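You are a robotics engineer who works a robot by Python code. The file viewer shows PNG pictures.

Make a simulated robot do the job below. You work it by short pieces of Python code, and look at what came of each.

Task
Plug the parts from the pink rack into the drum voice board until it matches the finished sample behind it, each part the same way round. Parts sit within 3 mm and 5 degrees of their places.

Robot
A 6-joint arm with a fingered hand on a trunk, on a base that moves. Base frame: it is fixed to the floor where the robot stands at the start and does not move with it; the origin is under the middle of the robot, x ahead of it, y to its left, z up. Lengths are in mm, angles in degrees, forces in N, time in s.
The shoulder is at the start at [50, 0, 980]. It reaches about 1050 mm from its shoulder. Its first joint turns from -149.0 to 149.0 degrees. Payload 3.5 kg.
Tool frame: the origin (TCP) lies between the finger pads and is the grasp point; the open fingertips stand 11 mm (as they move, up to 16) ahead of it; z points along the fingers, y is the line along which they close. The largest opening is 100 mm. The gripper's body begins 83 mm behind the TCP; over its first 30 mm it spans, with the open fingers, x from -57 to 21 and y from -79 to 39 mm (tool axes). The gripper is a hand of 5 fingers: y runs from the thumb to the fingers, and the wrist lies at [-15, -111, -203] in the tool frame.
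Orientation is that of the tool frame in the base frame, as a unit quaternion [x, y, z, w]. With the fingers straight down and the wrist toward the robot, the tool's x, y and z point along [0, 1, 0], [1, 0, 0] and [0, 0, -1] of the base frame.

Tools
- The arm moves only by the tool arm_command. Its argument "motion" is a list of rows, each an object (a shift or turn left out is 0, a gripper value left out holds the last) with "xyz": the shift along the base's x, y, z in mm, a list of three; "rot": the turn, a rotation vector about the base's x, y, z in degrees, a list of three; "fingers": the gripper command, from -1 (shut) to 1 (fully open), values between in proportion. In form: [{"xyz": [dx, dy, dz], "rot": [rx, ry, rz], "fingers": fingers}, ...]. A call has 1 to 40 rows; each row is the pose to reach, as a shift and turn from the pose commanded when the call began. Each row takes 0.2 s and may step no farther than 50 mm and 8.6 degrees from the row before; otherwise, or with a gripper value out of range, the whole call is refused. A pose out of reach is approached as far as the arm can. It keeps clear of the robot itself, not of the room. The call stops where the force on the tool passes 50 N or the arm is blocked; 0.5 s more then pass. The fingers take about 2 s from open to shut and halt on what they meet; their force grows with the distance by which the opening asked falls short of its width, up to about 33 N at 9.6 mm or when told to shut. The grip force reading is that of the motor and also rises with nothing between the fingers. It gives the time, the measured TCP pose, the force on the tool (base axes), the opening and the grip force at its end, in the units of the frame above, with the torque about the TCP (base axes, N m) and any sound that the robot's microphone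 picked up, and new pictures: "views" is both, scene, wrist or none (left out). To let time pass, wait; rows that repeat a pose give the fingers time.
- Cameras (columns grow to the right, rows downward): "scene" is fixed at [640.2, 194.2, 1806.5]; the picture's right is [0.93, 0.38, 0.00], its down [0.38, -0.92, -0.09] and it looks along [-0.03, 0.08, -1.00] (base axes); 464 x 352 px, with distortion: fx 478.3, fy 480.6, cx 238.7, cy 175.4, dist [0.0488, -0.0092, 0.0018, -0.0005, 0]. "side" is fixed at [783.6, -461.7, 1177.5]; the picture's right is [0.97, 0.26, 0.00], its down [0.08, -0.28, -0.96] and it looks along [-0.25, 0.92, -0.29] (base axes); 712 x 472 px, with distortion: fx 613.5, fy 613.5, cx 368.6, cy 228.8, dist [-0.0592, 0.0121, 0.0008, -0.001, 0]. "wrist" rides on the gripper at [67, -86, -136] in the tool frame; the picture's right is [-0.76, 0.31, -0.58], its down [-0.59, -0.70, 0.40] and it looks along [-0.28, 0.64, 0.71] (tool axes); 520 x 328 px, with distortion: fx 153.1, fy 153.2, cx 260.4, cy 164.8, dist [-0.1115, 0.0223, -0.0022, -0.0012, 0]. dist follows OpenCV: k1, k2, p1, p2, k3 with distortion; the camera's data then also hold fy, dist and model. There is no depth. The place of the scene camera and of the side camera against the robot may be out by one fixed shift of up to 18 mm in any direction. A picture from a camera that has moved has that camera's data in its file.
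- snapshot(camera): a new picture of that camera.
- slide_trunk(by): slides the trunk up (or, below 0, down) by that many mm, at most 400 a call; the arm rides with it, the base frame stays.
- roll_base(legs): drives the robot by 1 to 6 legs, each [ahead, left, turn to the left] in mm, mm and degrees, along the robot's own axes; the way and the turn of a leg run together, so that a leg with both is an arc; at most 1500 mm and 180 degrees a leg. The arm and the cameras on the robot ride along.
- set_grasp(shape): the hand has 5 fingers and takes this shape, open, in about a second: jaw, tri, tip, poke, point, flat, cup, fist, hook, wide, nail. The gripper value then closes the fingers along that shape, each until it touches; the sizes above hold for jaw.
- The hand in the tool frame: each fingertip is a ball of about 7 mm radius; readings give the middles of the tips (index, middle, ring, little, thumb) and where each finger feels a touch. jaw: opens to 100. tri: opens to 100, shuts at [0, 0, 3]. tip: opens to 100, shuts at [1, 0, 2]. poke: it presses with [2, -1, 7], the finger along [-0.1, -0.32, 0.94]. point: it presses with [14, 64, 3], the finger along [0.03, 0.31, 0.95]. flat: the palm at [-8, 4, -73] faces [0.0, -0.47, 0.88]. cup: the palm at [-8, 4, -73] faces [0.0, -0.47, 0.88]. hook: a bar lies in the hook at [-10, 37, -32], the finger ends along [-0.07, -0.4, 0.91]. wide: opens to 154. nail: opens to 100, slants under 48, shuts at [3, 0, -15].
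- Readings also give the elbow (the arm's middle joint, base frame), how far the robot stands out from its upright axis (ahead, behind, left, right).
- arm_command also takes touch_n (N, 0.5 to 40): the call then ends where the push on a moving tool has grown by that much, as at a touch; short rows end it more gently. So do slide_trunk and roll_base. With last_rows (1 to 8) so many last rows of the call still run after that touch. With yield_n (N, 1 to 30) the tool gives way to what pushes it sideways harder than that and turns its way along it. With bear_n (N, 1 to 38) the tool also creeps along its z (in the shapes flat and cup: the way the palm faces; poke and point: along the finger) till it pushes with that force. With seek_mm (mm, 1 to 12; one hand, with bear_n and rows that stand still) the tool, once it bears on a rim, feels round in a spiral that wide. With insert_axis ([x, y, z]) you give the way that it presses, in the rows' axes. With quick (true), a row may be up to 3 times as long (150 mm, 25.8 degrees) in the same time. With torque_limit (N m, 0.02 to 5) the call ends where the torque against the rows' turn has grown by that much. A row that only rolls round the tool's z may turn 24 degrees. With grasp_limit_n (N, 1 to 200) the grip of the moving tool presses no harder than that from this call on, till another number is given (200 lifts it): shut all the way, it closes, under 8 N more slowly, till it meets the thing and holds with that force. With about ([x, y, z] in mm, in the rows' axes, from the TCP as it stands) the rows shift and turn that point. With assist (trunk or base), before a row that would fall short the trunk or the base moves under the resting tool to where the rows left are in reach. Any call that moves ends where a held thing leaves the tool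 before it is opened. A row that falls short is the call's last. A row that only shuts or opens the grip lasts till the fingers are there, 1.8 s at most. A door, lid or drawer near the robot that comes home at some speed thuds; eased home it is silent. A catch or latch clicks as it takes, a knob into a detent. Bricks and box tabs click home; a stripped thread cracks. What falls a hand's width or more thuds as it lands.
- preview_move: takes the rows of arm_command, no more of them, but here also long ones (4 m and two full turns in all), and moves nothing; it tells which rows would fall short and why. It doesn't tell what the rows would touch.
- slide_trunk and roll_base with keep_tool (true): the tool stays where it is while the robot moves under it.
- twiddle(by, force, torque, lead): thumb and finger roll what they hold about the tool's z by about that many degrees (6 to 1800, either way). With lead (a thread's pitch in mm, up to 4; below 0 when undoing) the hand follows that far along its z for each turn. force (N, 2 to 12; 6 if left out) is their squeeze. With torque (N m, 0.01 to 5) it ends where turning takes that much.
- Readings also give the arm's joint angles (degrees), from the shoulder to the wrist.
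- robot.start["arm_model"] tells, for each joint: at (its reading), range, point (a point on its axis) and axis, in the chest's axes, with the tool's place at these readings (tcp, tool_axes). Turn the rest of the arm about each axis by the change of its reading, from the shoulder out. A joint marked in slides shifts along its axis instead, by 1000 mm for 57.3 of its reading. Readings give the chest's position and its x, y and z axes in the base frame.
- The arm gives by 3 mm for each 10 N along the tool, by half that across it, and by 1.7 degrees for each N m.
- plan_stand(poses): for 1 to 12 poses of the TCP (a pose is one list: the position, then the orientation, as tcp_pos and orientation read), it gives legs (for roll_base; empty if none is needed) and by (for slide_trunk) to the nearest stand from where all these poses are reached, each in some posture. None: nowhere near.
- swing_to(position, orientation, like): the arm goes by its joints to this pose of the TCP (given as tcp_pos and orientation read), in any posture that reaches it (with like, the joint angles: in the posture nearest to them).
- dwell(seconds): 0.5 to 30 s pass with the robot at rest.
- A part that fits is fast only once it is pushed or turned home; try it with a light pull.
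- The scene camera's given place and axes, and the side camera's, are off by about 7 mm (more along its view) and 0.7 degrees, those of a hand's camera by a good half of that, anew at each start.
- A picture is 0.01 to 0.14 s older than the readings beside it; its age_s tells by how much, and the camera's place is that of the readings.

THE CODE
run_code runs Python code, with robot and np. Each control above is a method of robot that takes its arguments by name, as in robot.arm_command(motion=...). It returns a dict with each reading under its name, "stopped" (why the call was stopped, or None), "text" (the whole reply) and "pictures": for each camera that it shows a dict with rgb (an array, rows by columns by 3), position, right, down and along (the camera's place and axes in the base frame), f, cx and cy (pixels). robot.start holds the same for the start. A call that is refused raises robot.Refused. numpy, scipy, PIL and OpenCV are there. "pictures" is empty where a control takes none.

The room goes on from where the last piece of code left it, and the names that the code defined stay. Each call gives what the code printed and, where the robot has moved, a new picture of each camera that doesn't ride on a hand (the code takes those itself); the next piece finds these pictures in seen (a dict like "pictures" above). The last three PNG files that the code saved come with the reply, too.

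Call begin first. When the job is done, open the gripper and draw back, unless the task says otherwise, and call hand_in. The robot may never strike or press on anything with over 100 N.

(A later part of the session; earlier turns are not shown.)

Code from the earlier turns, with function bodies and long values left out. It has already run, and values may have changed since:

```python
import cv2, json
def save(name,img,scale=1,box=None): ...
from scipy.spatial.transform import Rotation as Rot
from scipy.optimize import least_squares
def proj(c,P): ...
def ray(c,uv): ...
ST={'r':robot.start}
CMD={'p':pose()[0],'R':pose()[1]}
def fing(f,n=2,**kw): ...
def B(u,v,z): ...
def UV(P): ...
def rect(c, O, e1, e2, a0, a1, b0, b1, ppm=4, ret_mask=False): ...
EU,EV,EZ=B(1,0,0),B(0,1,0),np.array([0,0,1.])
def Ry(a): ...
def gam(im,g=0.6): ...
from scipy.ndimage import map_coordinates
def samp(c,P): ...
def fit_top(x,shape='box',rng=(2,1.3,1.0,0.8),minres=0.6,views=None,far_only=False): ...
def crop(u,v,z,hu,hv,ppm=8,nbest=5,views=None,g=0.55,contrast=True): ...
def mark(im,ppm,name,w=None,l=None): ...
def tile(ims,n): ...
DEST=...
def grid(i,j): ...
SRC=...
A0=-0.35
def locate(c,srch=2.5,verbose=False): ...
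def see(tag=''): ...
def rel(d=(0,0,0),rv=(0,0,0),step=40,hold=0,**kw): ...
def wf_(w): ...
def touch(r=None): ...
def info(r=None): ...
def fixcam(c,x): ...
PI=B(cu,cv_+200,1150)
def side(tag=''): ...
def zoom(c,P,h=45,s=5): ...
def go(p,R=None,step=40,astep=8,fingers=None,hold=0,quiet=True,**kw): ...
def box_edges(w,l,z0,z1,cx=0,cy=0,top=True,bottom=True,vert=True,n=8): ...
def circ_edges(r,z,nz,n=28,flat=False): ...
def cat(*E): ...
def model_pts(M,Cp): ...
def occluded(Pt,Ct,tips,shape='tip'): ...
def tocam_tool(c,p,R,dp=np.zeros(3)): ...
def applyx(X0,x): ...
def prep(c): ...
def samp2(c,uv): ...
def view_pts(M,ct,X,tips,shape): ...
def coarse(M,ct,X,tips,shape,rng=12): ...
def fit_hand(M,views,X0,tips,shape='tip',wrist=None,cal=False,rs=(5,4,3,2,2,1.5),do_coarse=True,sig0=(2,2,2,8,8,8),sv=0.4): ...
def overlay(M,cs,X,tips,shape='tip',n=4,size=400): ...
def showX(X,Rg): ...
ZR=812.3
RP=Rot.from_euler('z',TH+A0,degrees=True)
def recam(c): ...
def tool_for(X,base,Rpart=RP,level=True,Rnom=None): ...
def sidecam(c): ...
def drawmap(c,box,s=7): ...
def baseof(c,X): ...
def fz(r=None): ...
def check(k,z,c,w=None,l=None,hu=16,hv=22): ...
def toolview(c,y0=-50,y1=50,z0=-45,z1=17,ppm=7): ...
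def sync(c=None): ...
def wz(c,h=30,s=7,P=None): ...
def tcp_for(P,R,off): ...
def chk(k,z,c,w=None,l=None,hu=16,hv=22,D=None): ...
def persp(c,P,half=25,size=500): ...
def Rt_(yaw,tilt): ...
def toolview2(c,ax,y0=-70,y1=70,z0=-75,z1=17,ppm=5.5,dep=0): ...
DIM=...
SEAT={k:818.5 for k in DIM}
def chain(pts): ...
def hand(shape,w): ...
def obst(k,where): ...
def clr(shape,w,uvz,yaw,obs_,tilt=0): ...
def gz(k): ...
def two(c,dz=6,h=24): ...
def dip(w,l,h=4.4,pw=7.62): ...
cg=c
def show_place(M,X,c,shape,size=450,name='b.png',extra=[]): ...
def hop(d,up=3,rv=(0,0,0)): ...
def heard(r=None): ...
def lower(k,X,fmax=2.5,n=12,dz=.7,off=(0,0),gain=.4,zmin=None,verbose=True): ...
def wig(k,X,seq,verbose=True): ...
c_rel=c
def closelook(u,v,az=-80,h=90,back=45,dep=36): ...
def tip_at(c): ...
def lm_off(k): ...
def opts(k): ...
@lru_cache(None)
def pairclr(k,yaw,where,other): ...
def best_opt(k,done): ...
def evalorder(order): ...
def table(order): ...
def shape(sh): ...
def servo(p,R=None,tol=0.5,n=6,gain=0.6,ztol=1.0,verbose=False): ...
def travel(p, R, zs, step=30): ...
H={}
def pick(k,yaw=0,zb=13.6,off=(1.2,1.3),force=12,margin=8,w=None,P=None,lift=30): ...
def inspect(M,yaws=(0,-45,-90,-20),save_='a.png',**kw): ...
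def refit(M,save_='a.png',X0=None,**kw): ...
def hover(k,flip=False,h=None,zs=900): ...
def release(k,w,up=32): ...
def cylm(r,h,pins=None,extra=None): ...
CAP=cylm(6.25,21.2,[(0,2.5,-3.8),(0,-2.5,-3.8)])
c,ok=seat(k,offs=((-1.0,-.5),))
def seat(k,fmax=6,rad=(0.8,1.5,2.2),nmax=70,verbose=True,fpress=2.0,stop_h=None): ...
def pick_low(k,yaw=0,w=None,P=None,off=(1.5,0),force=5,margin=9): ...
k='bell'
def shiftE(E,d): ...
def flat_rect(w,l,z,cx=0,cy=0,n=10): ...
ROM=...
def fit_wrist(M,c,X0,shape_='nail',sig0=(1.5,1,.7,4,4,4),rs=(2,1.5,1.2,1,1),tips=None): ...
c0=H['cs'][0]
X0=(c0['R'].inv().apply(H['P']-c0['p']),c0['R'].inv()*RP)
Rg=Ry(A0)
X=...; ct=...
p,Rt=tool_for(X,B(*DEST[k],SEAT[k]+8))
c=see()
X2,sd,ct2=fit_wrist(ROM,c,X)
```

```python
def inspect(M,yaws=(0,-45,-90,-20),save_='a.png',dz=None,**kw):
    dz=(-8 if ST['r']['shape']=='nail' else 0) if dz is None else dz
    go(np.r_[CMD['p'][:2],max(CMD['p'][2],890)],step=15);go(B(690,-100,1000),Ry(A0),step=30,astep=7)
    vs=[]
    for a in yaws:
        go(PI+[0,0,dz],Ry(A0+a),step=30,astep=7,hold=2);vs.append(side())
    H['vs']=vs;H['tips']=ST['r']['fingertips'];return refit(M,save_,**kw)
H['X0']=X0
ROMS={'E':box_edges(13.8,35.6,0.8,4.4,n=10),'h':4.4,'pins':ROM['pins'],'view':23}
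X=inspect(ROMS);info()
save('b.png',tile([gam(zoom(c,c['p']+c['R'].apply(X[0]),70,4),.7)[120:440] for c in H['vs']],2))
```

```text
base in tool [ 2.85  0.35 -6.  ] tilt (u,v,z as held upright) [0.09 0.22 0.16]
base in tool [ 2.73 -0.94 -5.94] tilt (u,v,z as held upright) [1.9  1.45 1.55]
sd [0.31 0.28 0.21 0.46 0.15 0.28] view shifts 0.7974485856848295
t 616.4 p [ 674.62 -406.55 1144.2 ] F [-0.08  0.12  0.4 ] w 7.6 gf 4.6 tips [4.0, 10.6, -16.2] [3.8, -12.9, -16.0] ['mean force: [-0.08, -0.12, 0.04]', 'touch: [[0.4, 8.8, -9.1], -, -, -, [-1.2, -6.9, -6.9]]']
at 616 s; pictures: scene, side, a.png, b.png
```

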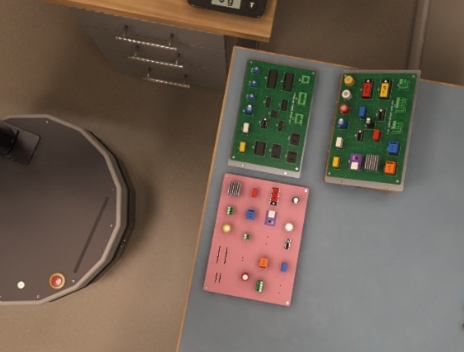

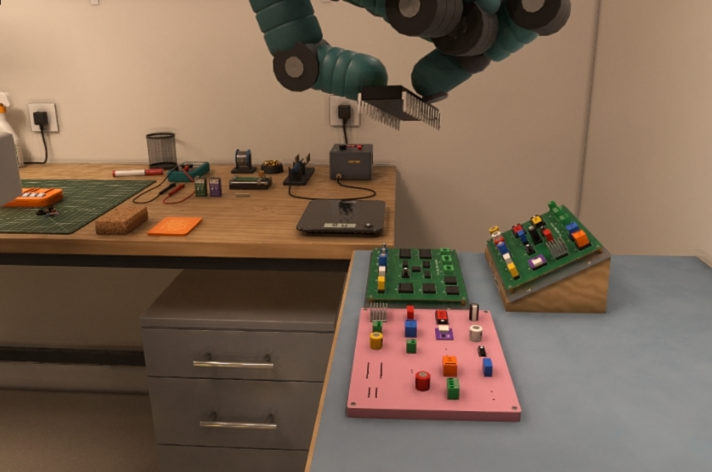

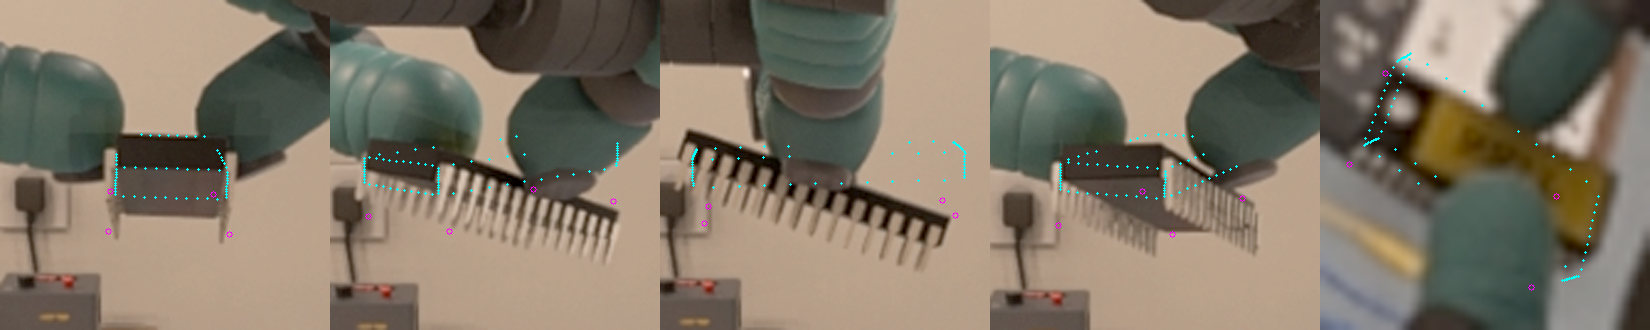

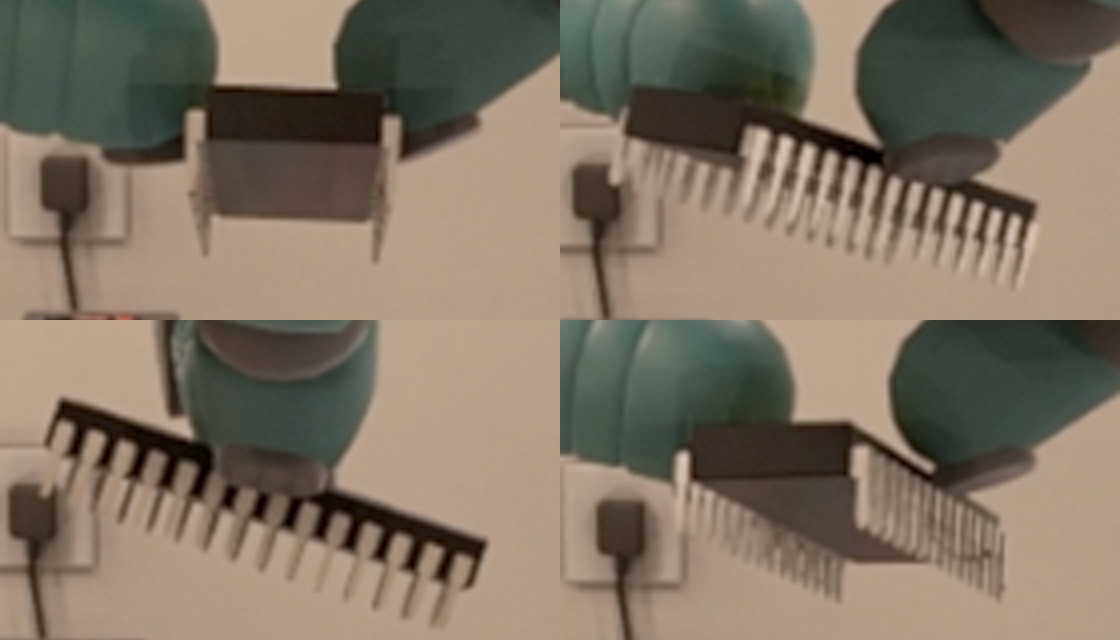

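```python
def tiltX(X,rv_uvz,piv=(0,0,2.5),Rg=None):
    Rg=Ry(A0+H['yaw']) if Rg is None else Rg
    t,R=X;dR=Rot.from_rotvec(Rg.inv().apply(B(*rv_uvz)),degrees=True);pv=t+R.apply(piv);R2=dR*R
    return pv-R2.apply(piv),R2
ROMS={'E':box_edges(13.7,35.8,0.2,4.3,n=10),'h':4.4,'pins':[(a*7.62,b*16.5,-3.7) for a in(-1,1) for b in(-1,1)],'view':23}
X=refit(ROMS,X0=tiltX((X0[0]+[0,-.3,1.5],X0[1]),(-18,0,0)))
```

```text
base in tool [ 2.85  0.35 -6.  ] tilt (u,v,z as held upright) [0.09 0.22 0.16]
base in tool [ 1.22 -0.34 -3.32] tilt (u,v,z as held upright) [-17.11   1.69  -0.41]
sd [0.3  0.25 0.2  0.26 0.09 0.16] view shifts 0.882495861541181
at 616 s; pictures: a.png
```

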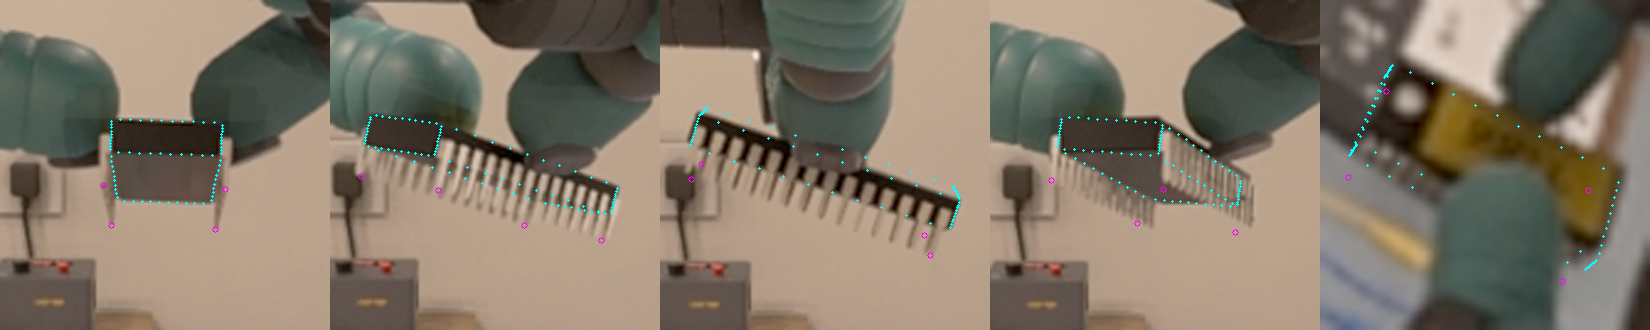

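```python
t,R=X;pv=np.array([0,t[1],-7.3]);pl=R.inv().apply(pv-t);print(pl)
XL=tiltX(X,(17.1,0,0),piv=pl);showX(XL,Ry(A0));XT=(X[0]-[0,0,.5],X[1]);H['X']=(XL[0]-[0,0,.5]-[.3,0,0],XL[1])
c=hover(k,h=12.5)
show_place(ROM,XT,c,'nail',500)
```

```text
[-0.09 -2.34  3.44]
base in tool [ 2.33 -0.35 -3.85] tilt (u,v,z as held upright) [-0.01  1.72 -0.15]
hover [-0.24  0.21 12.88] 9 F [ 0.65  0.17 -0.4 ]
at 628 s; pictures: scene, side, b.png
```

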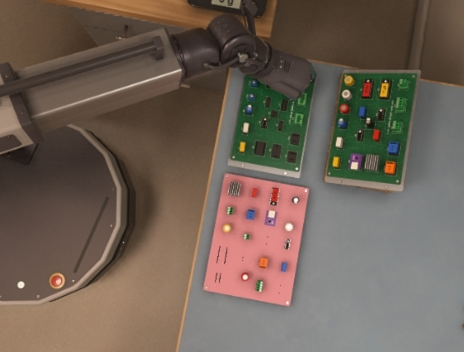

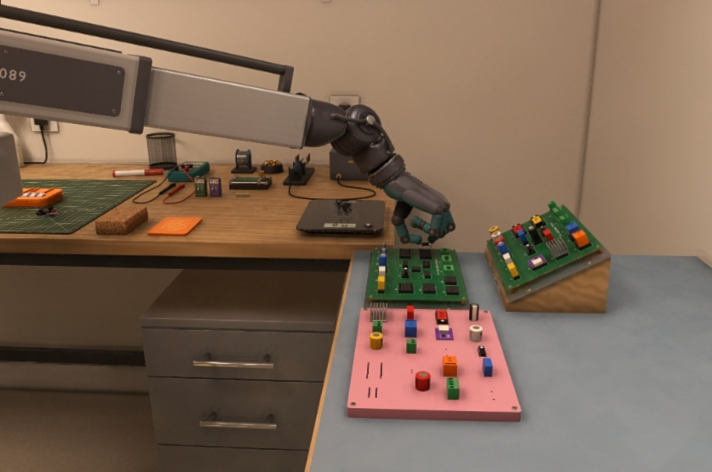

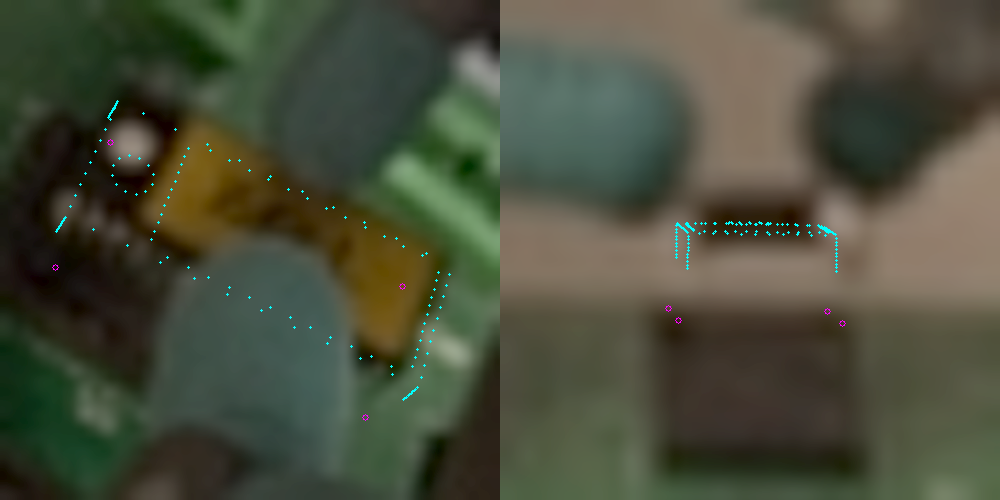

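```python
def make_tex(u,v,z,hu,hv,views=None,nbest=3):
    im=crop(u,v,z,hu+3,hv+3,ppm=4,nbest=nbest,views=views,g=.7,contrast=False).astype(np.float32)
    return {'im':im,'hu':hu,'hv':hv,'z':z-ZR}
def tex_pts(T,blur=.55,step=.6,m=.2):
    im=cv2.GaussianBlur(T['im'],(0,0),blur*4);xs=np.arange(-T['hu']+m,T['hu']-m+.01,step);ys=np.arange(-T['hv']+m,T['hv']-m+.01,step)
    xs-=xs.mean();ys-=ys.mean();Xg,Yg=np.meshgrid(xs,ys)
    col=cv2.remap(im,((Xg+T['hu']+3)*4).astype(np.float32),((T['hv']+3-Yg)*4).astype(np.float32),cv2.INTER_LINEAR).reshape(-1,3)
    a=np.radians(-A0);P=np.c_[Xg.ravel()*np.cos(a)-Yg.ravel()*np.sin(a),Xg.ravel()*np.sin(a)+Yg.ravel()*np.cos(a),np.full(Xg.size,T['z'])]
    return P,col
TEX={'bell':make_tex(*SRC['bell'],816.9,6.9,18),'kick':make_tex(*SRC['kick'],816.9,6.9,18),'dac':make_tex(*SRC['dac'],813.9,11,15),'ic_b':make_tex(*SRC['ic_a'],816.8,4,9.7)}
def sampl(c,uv):
    return np.stack([map_coordinates(c['f32'][...,i],[uv[:,1],uv[:,0]],order=1,mode='nearest') for i in range(3)],1)
def track(k,c,X0,shape_='nail',sig=(3,3,.6,10,10,10),starts=None,uprior=None,tips=None,keep=None):
    prep(c);ct=tocam_tool(c,c['p'],c['R']);P,col=tex_pts(TEX[k]);tips=c['tips'] if tips is None else tips;sig=np.array(sig,float)
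    if keep is not None: m=keep(P);P,col=P[m],col[m]
    starts=[np.zeros(6)] if starts is None else starts;best=None
    for x in starts:
        for it in range(2):
            t,R=applyx(X0,x);ok=~occluded(R.apply(P)+t,ct['position'],tips,shape_) if shape_ else np.ones(len(P),bool);Pv,cv=P[ok],col[ok]
            A=np.c_[np.ones(len(Pv)),cv,cv.mean(1)*Pv[:,1]/20]
            def f(y):
                t,R=applyx(X0,y);I=sampl(ct,proj(ct,R.apply(Pv)+t));e=(I-A@np.linalg.lstsq(A,I,rcond=None)[0])/np.sqrt(I.var(0).mean()+1)
                e=(e*(1+(e**2).sum(1,keepdims=True)/.5)**-.25).ravel()*1.5
                r=[e,y/sig]
                if uprior is not None: r.append([(UV(c['p']+c['R'].apply(t+R.apply(uprior[0])))[0]-uprior[1])/.3])
                return np.concatenate(r)
            sol=least_squares(f,x,diff_step=None,x_scale=[1,1,1,3,3,3],max_nfev=25);x=sol.x
        cost=sol.cost/len(Pv)
        if best is None or cost<best[0]: best=(cost,x,np.sqrt(np.diag(np.linalg.inv(sol.jac.T@sol.jac))))
    return applyx(X0,best[1]),best[0],best[2]
Rg=Ry(A0)
print('check on the rack:');Xr,cost,sd=track('bell',H['cs'][0],X0);showX(X0,Rg);showX(Xr,Rg);print(cost,sd)
print('at inspection:');Xi,cost,sd=track('bell',H['vs'][2]['w'],XT);showX(XT,Rg);showX(Xi,Rg);print(cost,sd)
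print('now:',c['tips'][0],c['tips'][4],H['tips'][0],H['tips'][4]);Xn,cost,sd=track('bell',c,(XT[0]+[2.6,.6,-1.2],XT[1]));showX(Xn,Rg);print(cost,sd)
show_place(ROM,Xn,c,'nail',500)
```

```text
check on the rack:
base in tool [ 2.85  0.35 -6.  ] tilt (u,v,z as held upright) [0.09 0.22 0.16]
base in tool [ 2.9   0.35 -5.95] tilt (u,v,z as held upright) [0.09 0.26 0.18]
0.47381745268017883 [0.01 0.01 0.01 0.03 0.01 0.02]
at inspection:
base in tool [ 1.22 -0.34 -3.82] tilt (u,v,z as held upright) [-17.11   1.69  -0.41]
base in tool [ 1.5  -0.11 -3.79] tilt (u,v,z as held upright) [-17.08   1.69  -0.57]
0.39286571430880396 [0.01 0.01 0.01 0.02 0.02 0.02]
now: [3.9, 11.4, -16.2] [4.0, -13.3, -14.7] [4.0, 10.6, -16.2] [3.8, -12.9, -16.0]
base in tool [ 3.7   0.38 -5.22] tilt (u,v,z as held upright) [-16.99   1.64  -0.46]
0.6067100129492984 [0.01 0.01 0.01 0.05 0.03 0.03]
at 628 s; pictures: b.png
```

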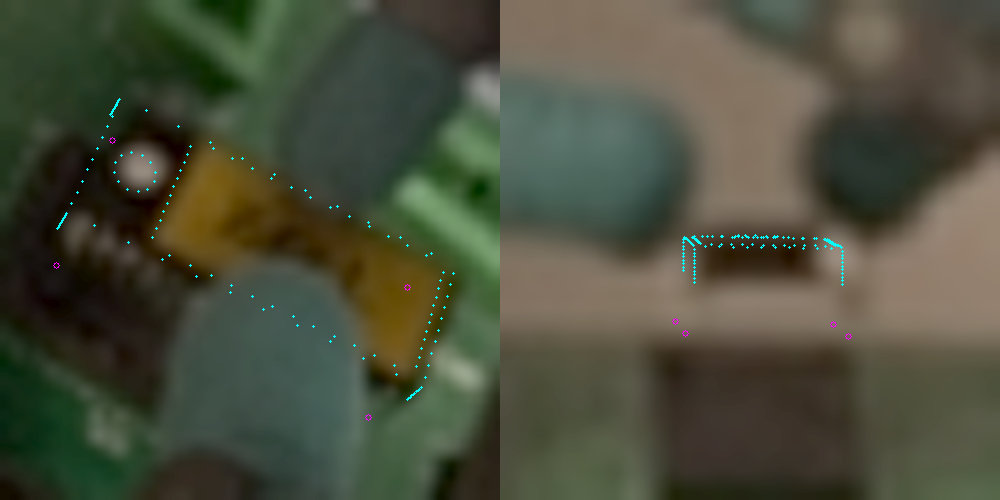

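```python
def gn(f,x,steps,n=12):
    x=np.array(x,float);lam=1e-3;r=f(x)
    for it in range(n):
        J=np.stack([(f(x+d)-f(x-d))/(2*d.sum()) for d in np.diag(steps)],1);Hs=J.T@J;g=J.T@r;okk=False
        for t_ in range(5):
            dx=-np.linalg.solve(Hs+lam*np.diag(np.diag(Hs)),g);r2=f(x+dx)
            if r2@r2<r@r: x=x+dx;r=r2;lam/=3;okk=True;break
            lam*=8
        if not okk or np.abs(dx/steps).max()<.05: break
    return x,r@r/2,Hs
def track(k,c,X0,shape_='nail',sig=(3,3,.6,10,10,10),starts=None,uprior=None,tips=None,keep=None):
    prep(c);ct=tocam_tool(c,c['p'],c['R']);P,col=tex_pts(TEX[k]);tips=c['tips'] if tips is None else tips;sig=np.array(sig,float)
    if keep is not None: m=keep(P);P,col=P[m],col[m]
    starts=[np.zeros(6)] if starts is None else starts;best=None
    for x in starts:
        for it in range(2):
            t,R=applyx(X0,x);ok=~occluded(R.apply(P)+t,ct['position'],tips,shape_) if shape_ else np.ones(len(P),bool);Pv,cv=P[ok],col[ok]
            A=np.c_[np.ones(len(Pv)),cv,cv.mean(1)*Pv[:,1]/20];Ai=np.linalg.pinv(A)
            def f(y):
                t,R=applyx(X0,y);I=sampl(ct,proj(ct,R.apply(Pv)+t)).astype(float);e=(I-A@(Ai@I))/np.sqrt(I.var(0).mean()+1)
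                e=(e*(1+(e**2).sum(1,keepdims=True)/.5)**-.25).ravel()*1.5
                r=[e,y/sig]
                if uprior is not None: r.append([(UV(c['p']+c['R'].apply(t+R.apply(uprior[0])))[0]-uprior[1])/.3])
                return np.concatenate(r)
            x,cost,Hs=gn(f,x,np.array([.2,.2,.2,1,1,1]))
        cost=cost/len(Pv)
        if best is None or cost<best[0]: best=(cost,x,np.sqrt(np.diag(np.linalg.inv(Hs))))
    return applyx(X0,best[1]),best[0],best[2]
print('on the rack:');Xr,cost,sd=track('bell',H['cs'][0],X0);showX(X0,Rg);showX(Xr,Rg);print(cost,sd)
print('at inspection:');showX(XT,Rg)
for v_ in H['vs']:
    Xi,cost,sd=track('bell',v_['w'],XT,starts=[np.zeros(6),np.array([2,.5,0,0,0,0])]);showX(Xi,Rg);print('  ',cost,sd)
print('now:');Xn,cost,sd=track('bell',c,XT,starts=[np.zeros(6),np.array([2,.5,0,0,0,0])]);showX(Xn,Rg);print(cost,sd)
```

```text
on the rack:
base in tool [ 2.85  0.35 -6.  ] tilt (u,v,z as held upright) [0.09 0.22 0.16]
base in tool [ 2.49  0.92 -4.84] tilt (u,v,z as held upright) [-0.18  1.84  0.  ]
0.46272525607172105 [0.18 0.23 0.31 0.55 0.41 0.32]
at inspection:
base in tool [ 1.22 -0.34 -3.82] tilt (u,v,z as held upright) [-17.11   1.69  -0.41]
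base in tool [ 1.48  0.91 -4.55] tilt (u,v,z as held upright) [-18.88   4.82  -0.79]
   0.42521311565507014 [0.13 0.17 0.23 0.47 0.48 0.32]
base in tool [ 1.29  1.18 -4.02] tilt (u,v,z as held upright) [-17.88   1.94  -1.49]
   0.32525962375150747 [0.15 0.2  0.27 0.58 0.58 0.41]
base in tool [ 1.89  0.23 -4.18] tilt (u,v,z as held upright) [-18.71  -6.38  -3.16]
   0.22352070981337868 [0.14 0.19 0.23 0.77 0.61 0.41]
base in tool [ 2.28  1.27 -3.38] tilt (u,v,z as held upright) [-16.77   0.44  -3.2 ]
   0.45129523584034203 [0.16 0.21 0.28 0.69 0.62 0.42]
now:
base in tool [ 2.53  1.5  -4.51] tilt (u,v,z as held upright) [-21.48  -5.87  -4.46]
0.476238224838826 [0.15 0.21 0.26 0.8  0.83 0.51]
at 628 s; pictures: none, as the robot has not moved
```

```python
def mkX(t,rv,Rg): return (np.array(t,float),Rg.inv()*Rot.from_rotvec(B(*rv),degrees=True)*RP)
XT=mkX([2.3,1.1,-4.5],(-19,0,0),Rg);XT=tiltX(XT,(0,0,-4));XL=tiltX(XT,(19*np.cos(np.radians(4)),-19*np.sin(np.radians(4)),0),piv=(0,-2.3,3.4));showX(XL,Rg);H['X']=XL
p,Rt=tool_for(XL,B(*DEST[k],SEAT[k]+12));go(p,Rt,hold=2);sync(see());c=servo(p,Rt,tol=.4,n=8,gain=.5)
def wrect(c,z,k_,hu=18,hv=26,ppm=7): return mark(gam(rect(c,B(*DEST[k_],z),EU,EV,-hu,hu,-hv,hv,ppm),.55),ppm,'%.1f'%z)
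def srect(c,k_,dv=0,hu=18,z0=808,z1=845,ppm=7):
    s_=sidecam(c);s_['cy']-=.6
    return mark(gam(rect(s_,B(DEST[k_][0],DEST[k_][1]+dv,(z0+z1)/2),EU,EZ,-hu,hu,-(z1-z0)/2,(z1-z0)/2,ppm),.55),ppm,'')
ims=[];ims2=[]
for i in range(6):
    b=baseof(c,XL)-[*DEST[k],SEAT[k]];Xn,cost,sd=track(k,c,XT);print(b,fz(),round(cost,2),end=' ');showX(Xn,Rg)
    ims.append(wrect(c,SEAT[k],k));ims2.append(srect(c,k,-18))
    if i<5: rel(B(-b[0]*.4,-b[1]*.4,-1.3),hold=3);c=see()
save('a.png',np.vstack([np.hstack(ims),np.hstack(ims2)]))
```

```text
base in tool [ 3.53  1.12 -5.06] tilt (u,v,z as held upright) [ 0. -0. -4.]
[-0.28  0.69 12.3 ] [0.06 0.18 0.38] 0.34 base in tool [ 2.02  1.34 -4.5 ] tilt (u,v,z as held upright) [-22.09  -2.42  -2.77]
[-0.39 -0.44 10.96] [ 0.03 -0.13 -0.2 ] 0.35 base in tool [ 2.1   1.18 -4.6 ] tilt (u,v,z as held upright) [-21.81  -2.09  -2.95]
[ 0.29 -0.45  9.22] [0.25 0.01 0.03] 0.36 base in tool [ 2.16  1.16 -4.68] tilt (u,v,z as held upright) [-21.62  -2.06  -2.67]
[ 0.01 -0.17  8.2 ] [0.33 0.37 0.11] 0.36 base in tool [ 2.17  1.14 -4.62] tilt (u,v,z as held upright) [-21.44  -1.52  -2.55]
[-0.19  0.61  7.46] [ 0.92 -0.22 -0.2 ] 0.37 base in tool [ 2.34  1.04 -4.85] tilt (u,v,z as held upright) [-20.24  -1.88  -2.71]
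[-0.23  0.3   5.68] [ 1.14 -0.72  0.76] 0.29 base in tool [ 2.42  0.86 -4.89] tilt (u,v,z as held upright) [-15.7   -3.25  -4.18]
at 638 s; pictures: scene, side, a.png
```

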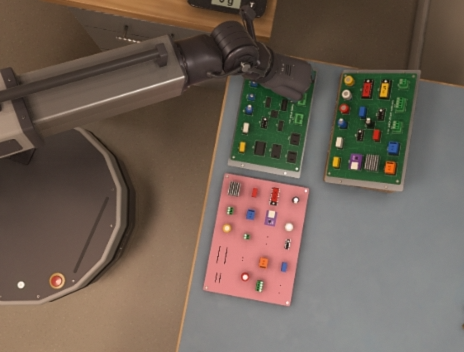

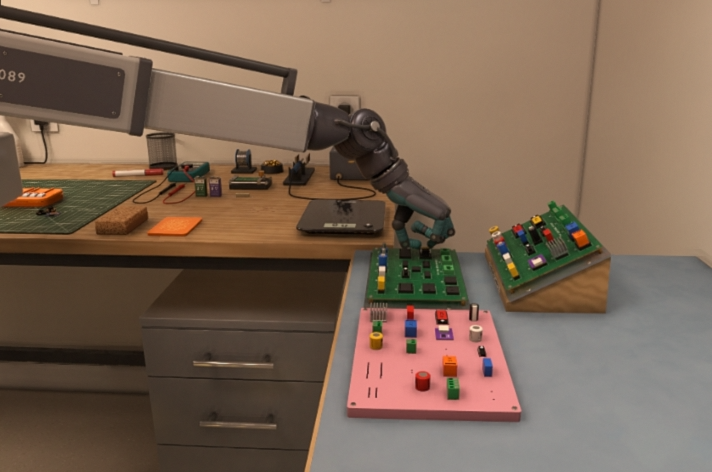

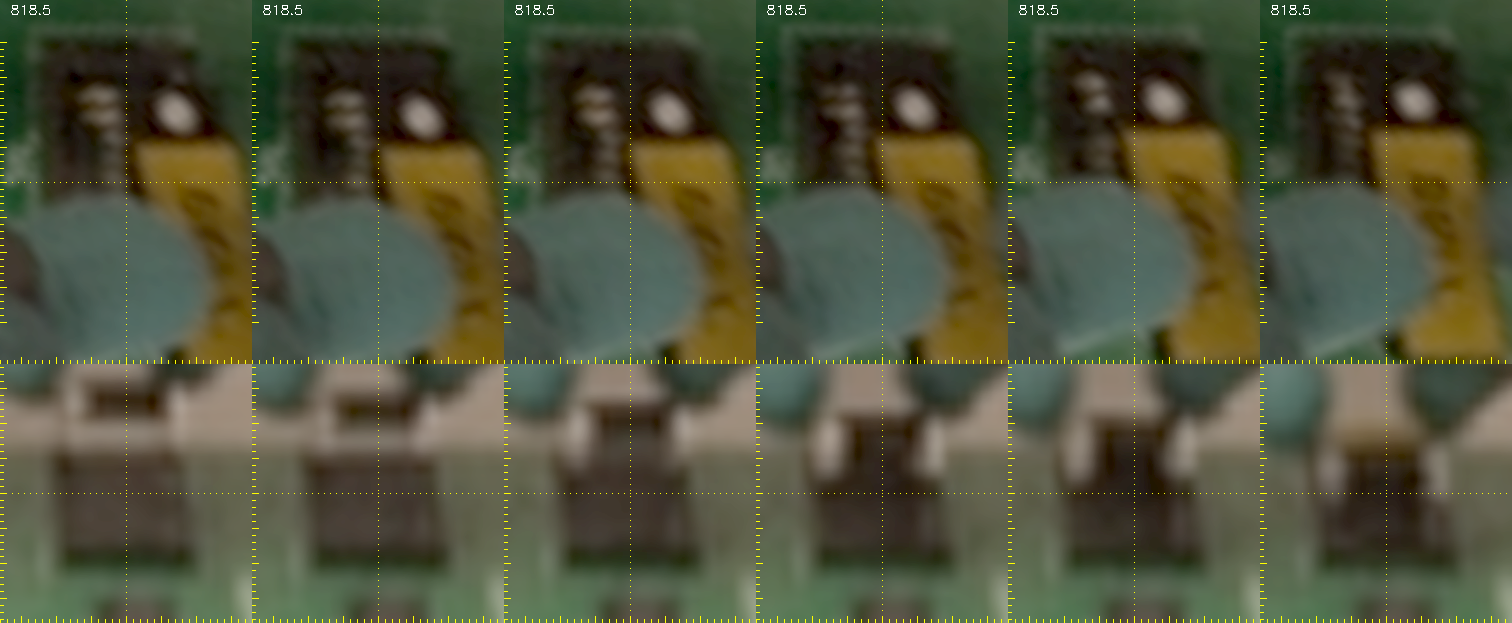

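```python
ims=[];ims2=[];Xn=tiltX(XT,(4,0,0),piv=(0,-2.3,3.4))
for i in range(6):
    F=fz();rel(B(np.clip(F[0]*.25,-.4,.4),0,-1.0),hold=3);c=see()
    b=baseof(c,XL)-[*DEST[k],SEAT[k]];Xn,cost,sd=track(k,c,(np.array([Xn[0][0],1.0,-4.8]),Xn[1]));print(b,fz(),round(cost,2),end=' ');showX(Xn,Rg)
    ims.append(wrect(c,SEAT[k],k));ims2.append(srect(c,k,-18))
    if heard() or fz()[2]>3: break
save('a.png',np.vstack([np.hstack(ims),np.hstack(ims2)]))
```

```text
[0.39 0.53 5.55] [ 0.25 -0.37  0.52] 0.27 base in tool [ 2.42  0.71 -5.03] tilt (u,v,z as held upright) [-14.78  -3.06  -2.24]
[0.82 0.59 4.09] [-1.28 -0.32  0.43] 0.31 base in tool [ 2.97  0.3  -5.56] tilt (u,v,z as held upright) [-11.82  -0.91  -1.73]
[0.61 0.34 3.14] [-0.28 -0.84  0.93] 0.31 base in tool [ 2.74  0.8  -5.1 ] tilt (u,v,z as held upright) [-11.28  -1.44  -2.86]
[ 0.35 -0.14  2.58] [ 0.83 -0.97  1.73] 0.31 base in tool [ 3.66  0.86 -4.7 ] tilt (u,v,z as held upright) [-5.83  0.7  -4.68]
   >> heard: snap
[ 0.6  -0.05  1.62] [-1.14 -1.58  1.14] 0.23 base in tool [ 4.27  0.37 -4.7 ] tilt (u,v,z as held upright) [-1.11 -0.83 -3.92]
at 642 s; pictures: scene, side, a.png
```

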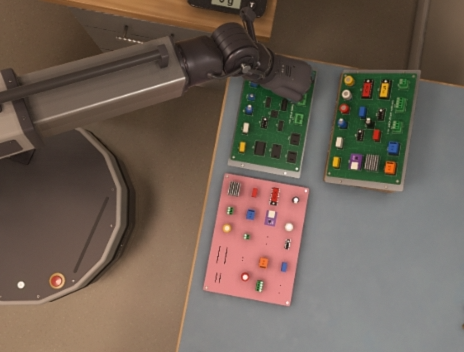

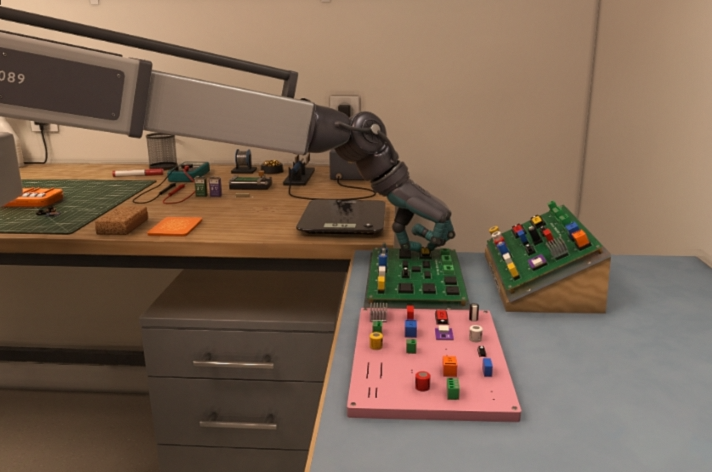

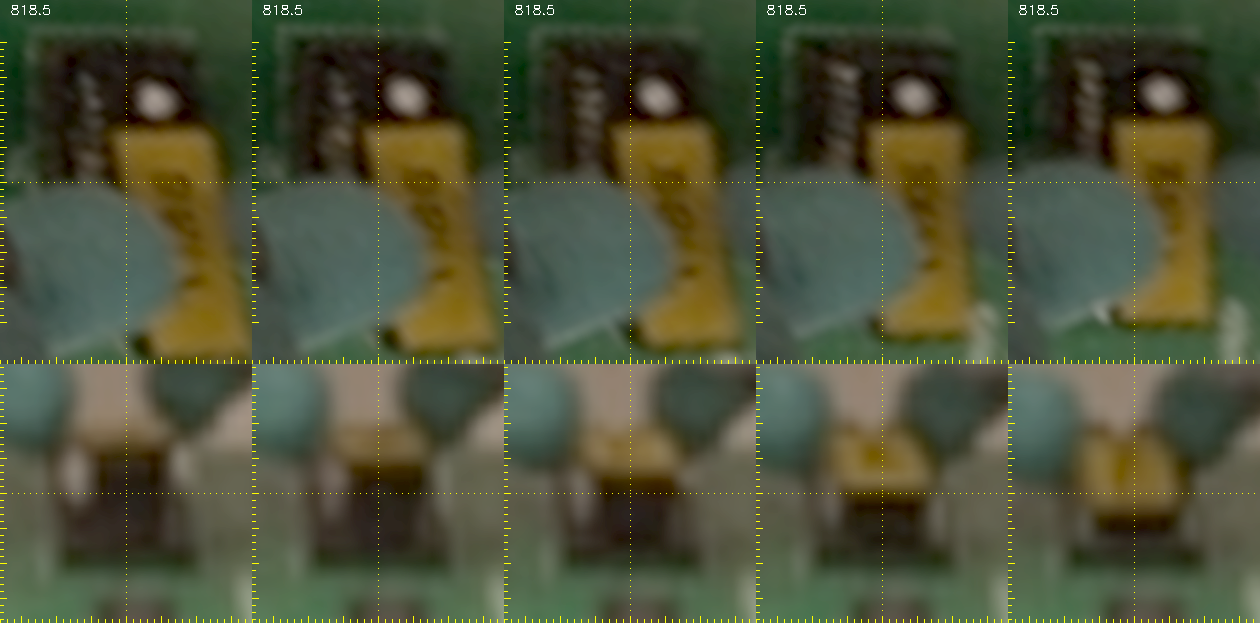

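```python
rel([0,0,-.8],hold=3);print(fz())
release('bell',22,30)
k='ic_b';pick_low(k,off=(2.3,0.3))
```

```text
[ 0.83 -1.82  2.86]
t 648.0 p [726.42 368.21 843.9 ] F [-1.    0.11  0.  ] w 22.1 gf 0.1 tips [2.9, 18.5, -14.5] [3.5, -18.3, -14.7] [] 
at [ 0.08 -0.13  6.63] 12
down [ 1.34 -0.2  -0.56]
t 665.5 p [780.87  38.96 805.6 ] F [-1.17  0.25  4.8 ] w 16.3 gf 0.0 tips [3.1, 15.5, -15.0] [2.7, -16.0, -14.9] ['mean force: [-0.82, -0.57, 3.2]', 'touch: [[5.3, 14.8, -5.9], -, -, -, -]'] 
t 667.7 p [780.39  38.66 804.7 ] F [ 0.06 -0.22  2.8 ] w 1.4 gf 5.0 tips [4.6, 7.0, -15.6] [2.8, -10.1, -17.1] ['mean force: [0.19, 0.0, 3.12]', 'touch: [[2.3, 4.1, -11.0], -, -, -, [2.0, -4.2, -10.4]]'] 
shut [ 0.8  -0.48 -1.3 ]
up [ 1.04 -0.04 -0.76] [-0.16 -0.98  1.07] 0.8 [[0.7, 4.6, -9.5], None, None, None, [2.0, -4.1, -11.0]]
up [ 0.87 -0.18 -0.11] [-0.11 -0.13  0.18] 0.8 [[2.1, 4.9, -10.8], None, None, None, [2.0, -3.3, -10.3]]
up [0.51 0.82 2.17] [ 0.29 -0.14  0.34] 0.2 [[1.1, 4.4, -10.5], None, None, None, [0.2, -3.6, -8.7]]
up [0.82 0.82 3.38] [-0.41  0.11 -0.32] 0.2 [[0.4, 3.9, -10.1], None, None, None, [0.0, -3.7, -8.5]]
at 672 s; pictures: scene, side, a.png
```

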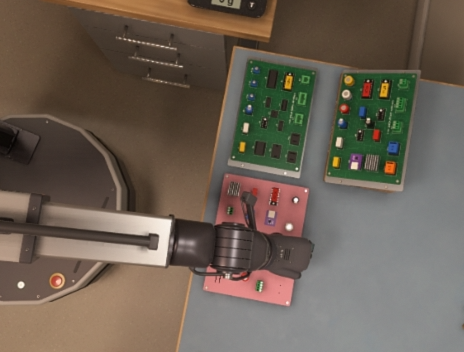

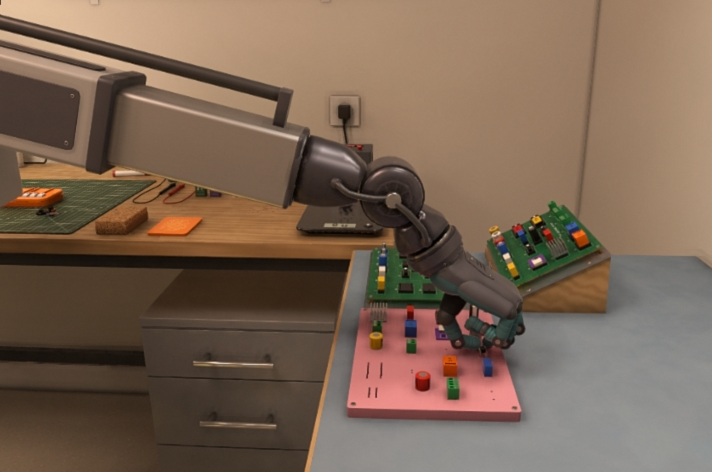

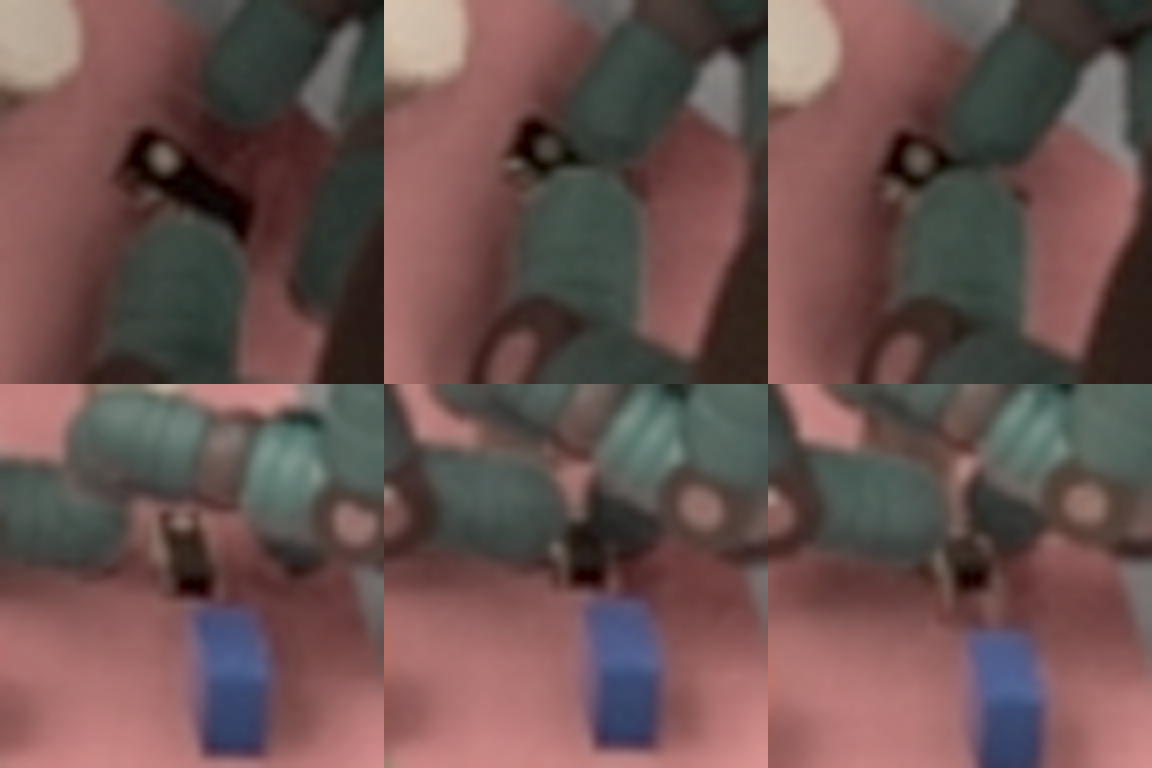

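```python
def dotpos(c,guess=None):
    g=c['rgb'].astype(float).min(2);g=cv2.GaussianBlur(g,(0,0),.7)-cv2.GaussianBlur(g,(0,0),2.5)
    ct=tocam_tool(c,c['p'],c['R']);x0,y0=np.round(proj(ct,[9.5,0,-9.5])[0] if guess is None else guess).astype(int)
    sub=g[y0-4:y0+5,x0-4:x0+5];j,i=np.unravel_index(sub.argmax(),sub.shape);j+=y0-4;i+=x0-4
    w=np.clip(g[j-2:j+3,i-2:i+3],0,None);yy,xx=np.mgrid[j-2:j+3,i-2:i+3];uv=np.array([(w*xx).sum(),(w*yy).sum()])/w.sum()
    d=ray(ct,uv)[0];return ct['position']+d*(-9.5-ct['position'][2])/d[2]
print('ic_a after lift',dotpos(cg),'ic_a at release',dotpos(c_rel));print('ic_b',[dotpos(a) for a in H['cs']])
X=mkX([2.6,0,-5.2],(0,0,0),Ry(A0));H['X']=X
rel([0,0,3],hold=1);rel([0,0,30],step=4)
p,Rt=tool_for(X,B(*DEST[k],SEAT[k]+7))
go(np.r_[p[:2],CMD['p'][2]],Rt,step=12,hold=2);c=see();sync(c);go(p,Rt,step=4,hold=1)
c=servo(p,Rt);print(baseof(c,X)-[*DEST[k],SEAT[k]],dotpos(c));info()
save('a.png',np.hstack([wrect(c,SEAT[k],k,14,18,10),srect(c,k,-10,14,808,844,10)]))
```

```text
ic_a after lift [ 9.01  0.29 -9.5 ] ic_a at release [10.31 -0.33 -9.5 ]
ic_b [array([ 3.35, -0.51, -9.5 ]), array([10.82, -5.62, -9.5 ]), array([ 8.72,  1.01, -9.5 ]), array([ 9.3 , -0.57, -9.5 ]), array([ 9.61, -1.1 , -9.5 ])]
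[ 0.1  -0.38  7.4 ] [10.01 -0.2  -9.5 ]
t 682.3 p [727.19 318.32 820.7 ] F [ 1.01 -0.53 -0.2 ] w 0.7 gf 5.0 tips [4.0, 7.1, -16.1] [3.6, -10.1, -15.7] ['mean force: [-0.04, -0.27, -0.15]', 'touch: [[0.2, 4.4, -9.2], -, -, -, [-0.9, -4.1, -8.5]]']
at 682 s; pictures: scene, side, a.png
```

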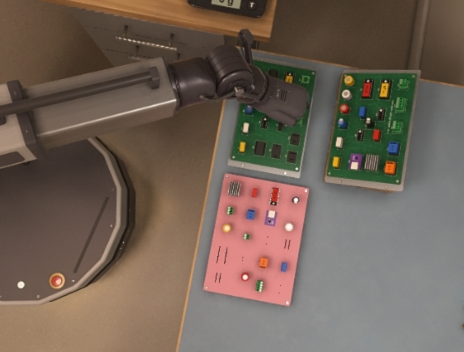

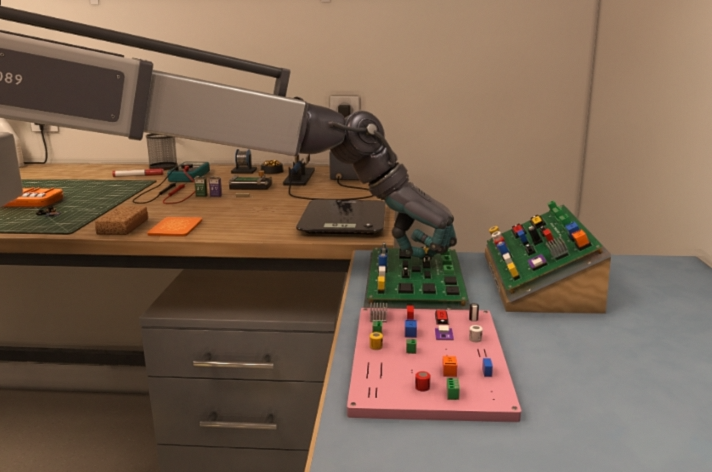

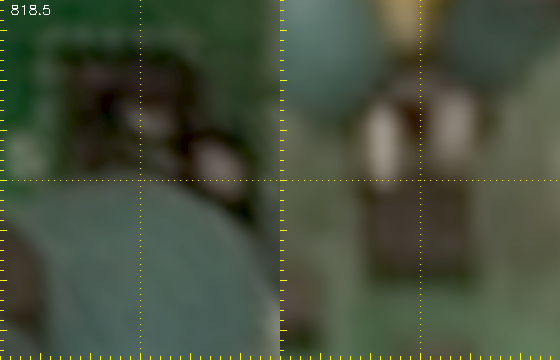

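```python
X=mkX([2.3,.25,-5.2],(0,0,0),Ry(A0));H['X']=X
c,why=lower(k,X,fmax=2.2,n=14);print(why,dotpos(c))
save('a.png',np.hstack([wrect(c,SEAT[k],k,14,18,10),srect(c,k,-10,14,808,844,10)]))
```

```text
[-0.88  0.07  6.61] F [-0.12 -0.34 -0.29] w 0.1
   [-0.28 -0.84  6.13] F [-0.03  0.09  0.04] w 0.1
   [-0.54 -0.12  5.88] F [ 0.47 -0.28  0.59] w 0.1
   [-0.61 -0.27  5.08] F [ 0.96 -0.86  1.57] w 0.2
   [0.11 0.08 3.75] F [0.64 0.27 0.61] w 0.1
   [ 0.14 -0.05  3.8 ] F [ 0.27 -0.17  0.01] w 0.1
   [-0.09 -0.15  2.53] F [ 0.02 -0.29 -0.05] w 0.1
   [0.52 0.04 2.3 ] F [-0.21 -0.19 -0.13] w 0.1
   [ 0.34 -0.1   1.37] F [ 0.66 -0.33  1.19] w 0.1
   >> heard: snap
   [ 0.41 -0.7   0.09] F [ 1.36 -0.92  1.63] w 0.2
snap [13.26 -5.48 -9.5 ]
at 692 s; pictures: scene, side, a.png
```

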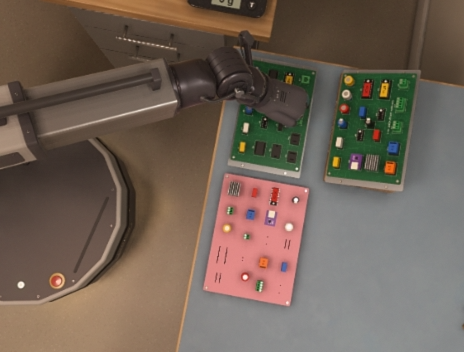

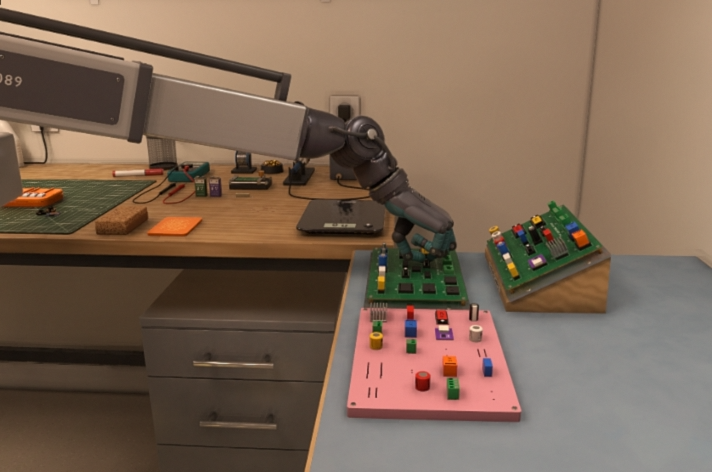

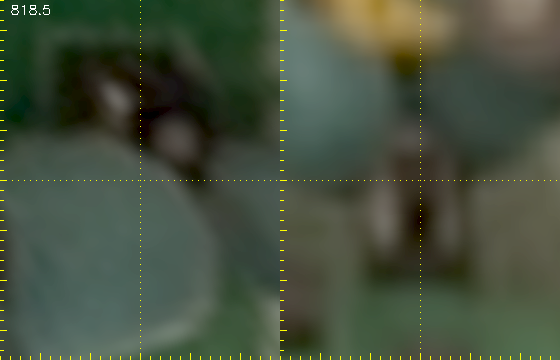

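```python
rel([0,0,-.7],hold=3);print(fz())
release('ic_b',14,30)
HS={'E':box_edges(21.8,27,0,16.5,n=10),'h':16.5,'pins':[(0,10.9,-4),(0,-10.9,-4)],'view':23}
k='hs';pick(k,zb=14,off=(0.5,0.6));X=inspect(HS)
save('b.png',tile([gam(zoom(c,c['p']+c['R'].apply(X[0])+[0,0,6],70,4),.7)[60:500] for c in H['vs'][:3:2]],2))
```

```text
[ 1.58 -2.89  3.25]
t 698.0 p [727.39 319.7  843.9 ] F [-0.57 -0.29  0.2 ] w 14.1 gf 0.1 tips [2.8, 15.5, -14.6] [2.3, -15.0, -15.5] [] 
at [-0.33 -0.16  0.22] 22
t 712.2 p [655.1  130.61 826.3 ] F [ 1.59  0.27 -0.8 ] w 14.1 gf 12.2 tips [0.9, 14.2, 3.3] [-0.1, -16.6, 2.5] ['mean force: [0.68, 0.24, 0.22]', 'touch: [[1.7, 10.1, 2.7], -, -, -, [-0.7, -12.3, 3.2]]'] 
lift F [0.19 0.12 0.27]
t 715.4 p [654.22 132.23 861.6 ] F [-0.42  0.91  0.4 ] w 13.7 gf 12.1 tips [0.9, 14.2, 3.3] [-0.1, -16.6, 2.5] ['touch: [[0.5, 9.6, 2.5], -, -, -, [0.2, -11.9, 3.0]]'] 
base in tool [ 0.72  0.46 14.15] tilt (u,v,z as held upright) [0.07 0.17 0.06]
base in tool [ 1.13 -0.32 16.2 ] tilt (u,v,z as held upright) [-0.99 -0.02 -3.89]
sd [0.3  0.27 0.21 0.21 0.22 0.25] view shifts 0.21460628771447157
at 729 s; pictures: scene, side, a.png, b.png
```

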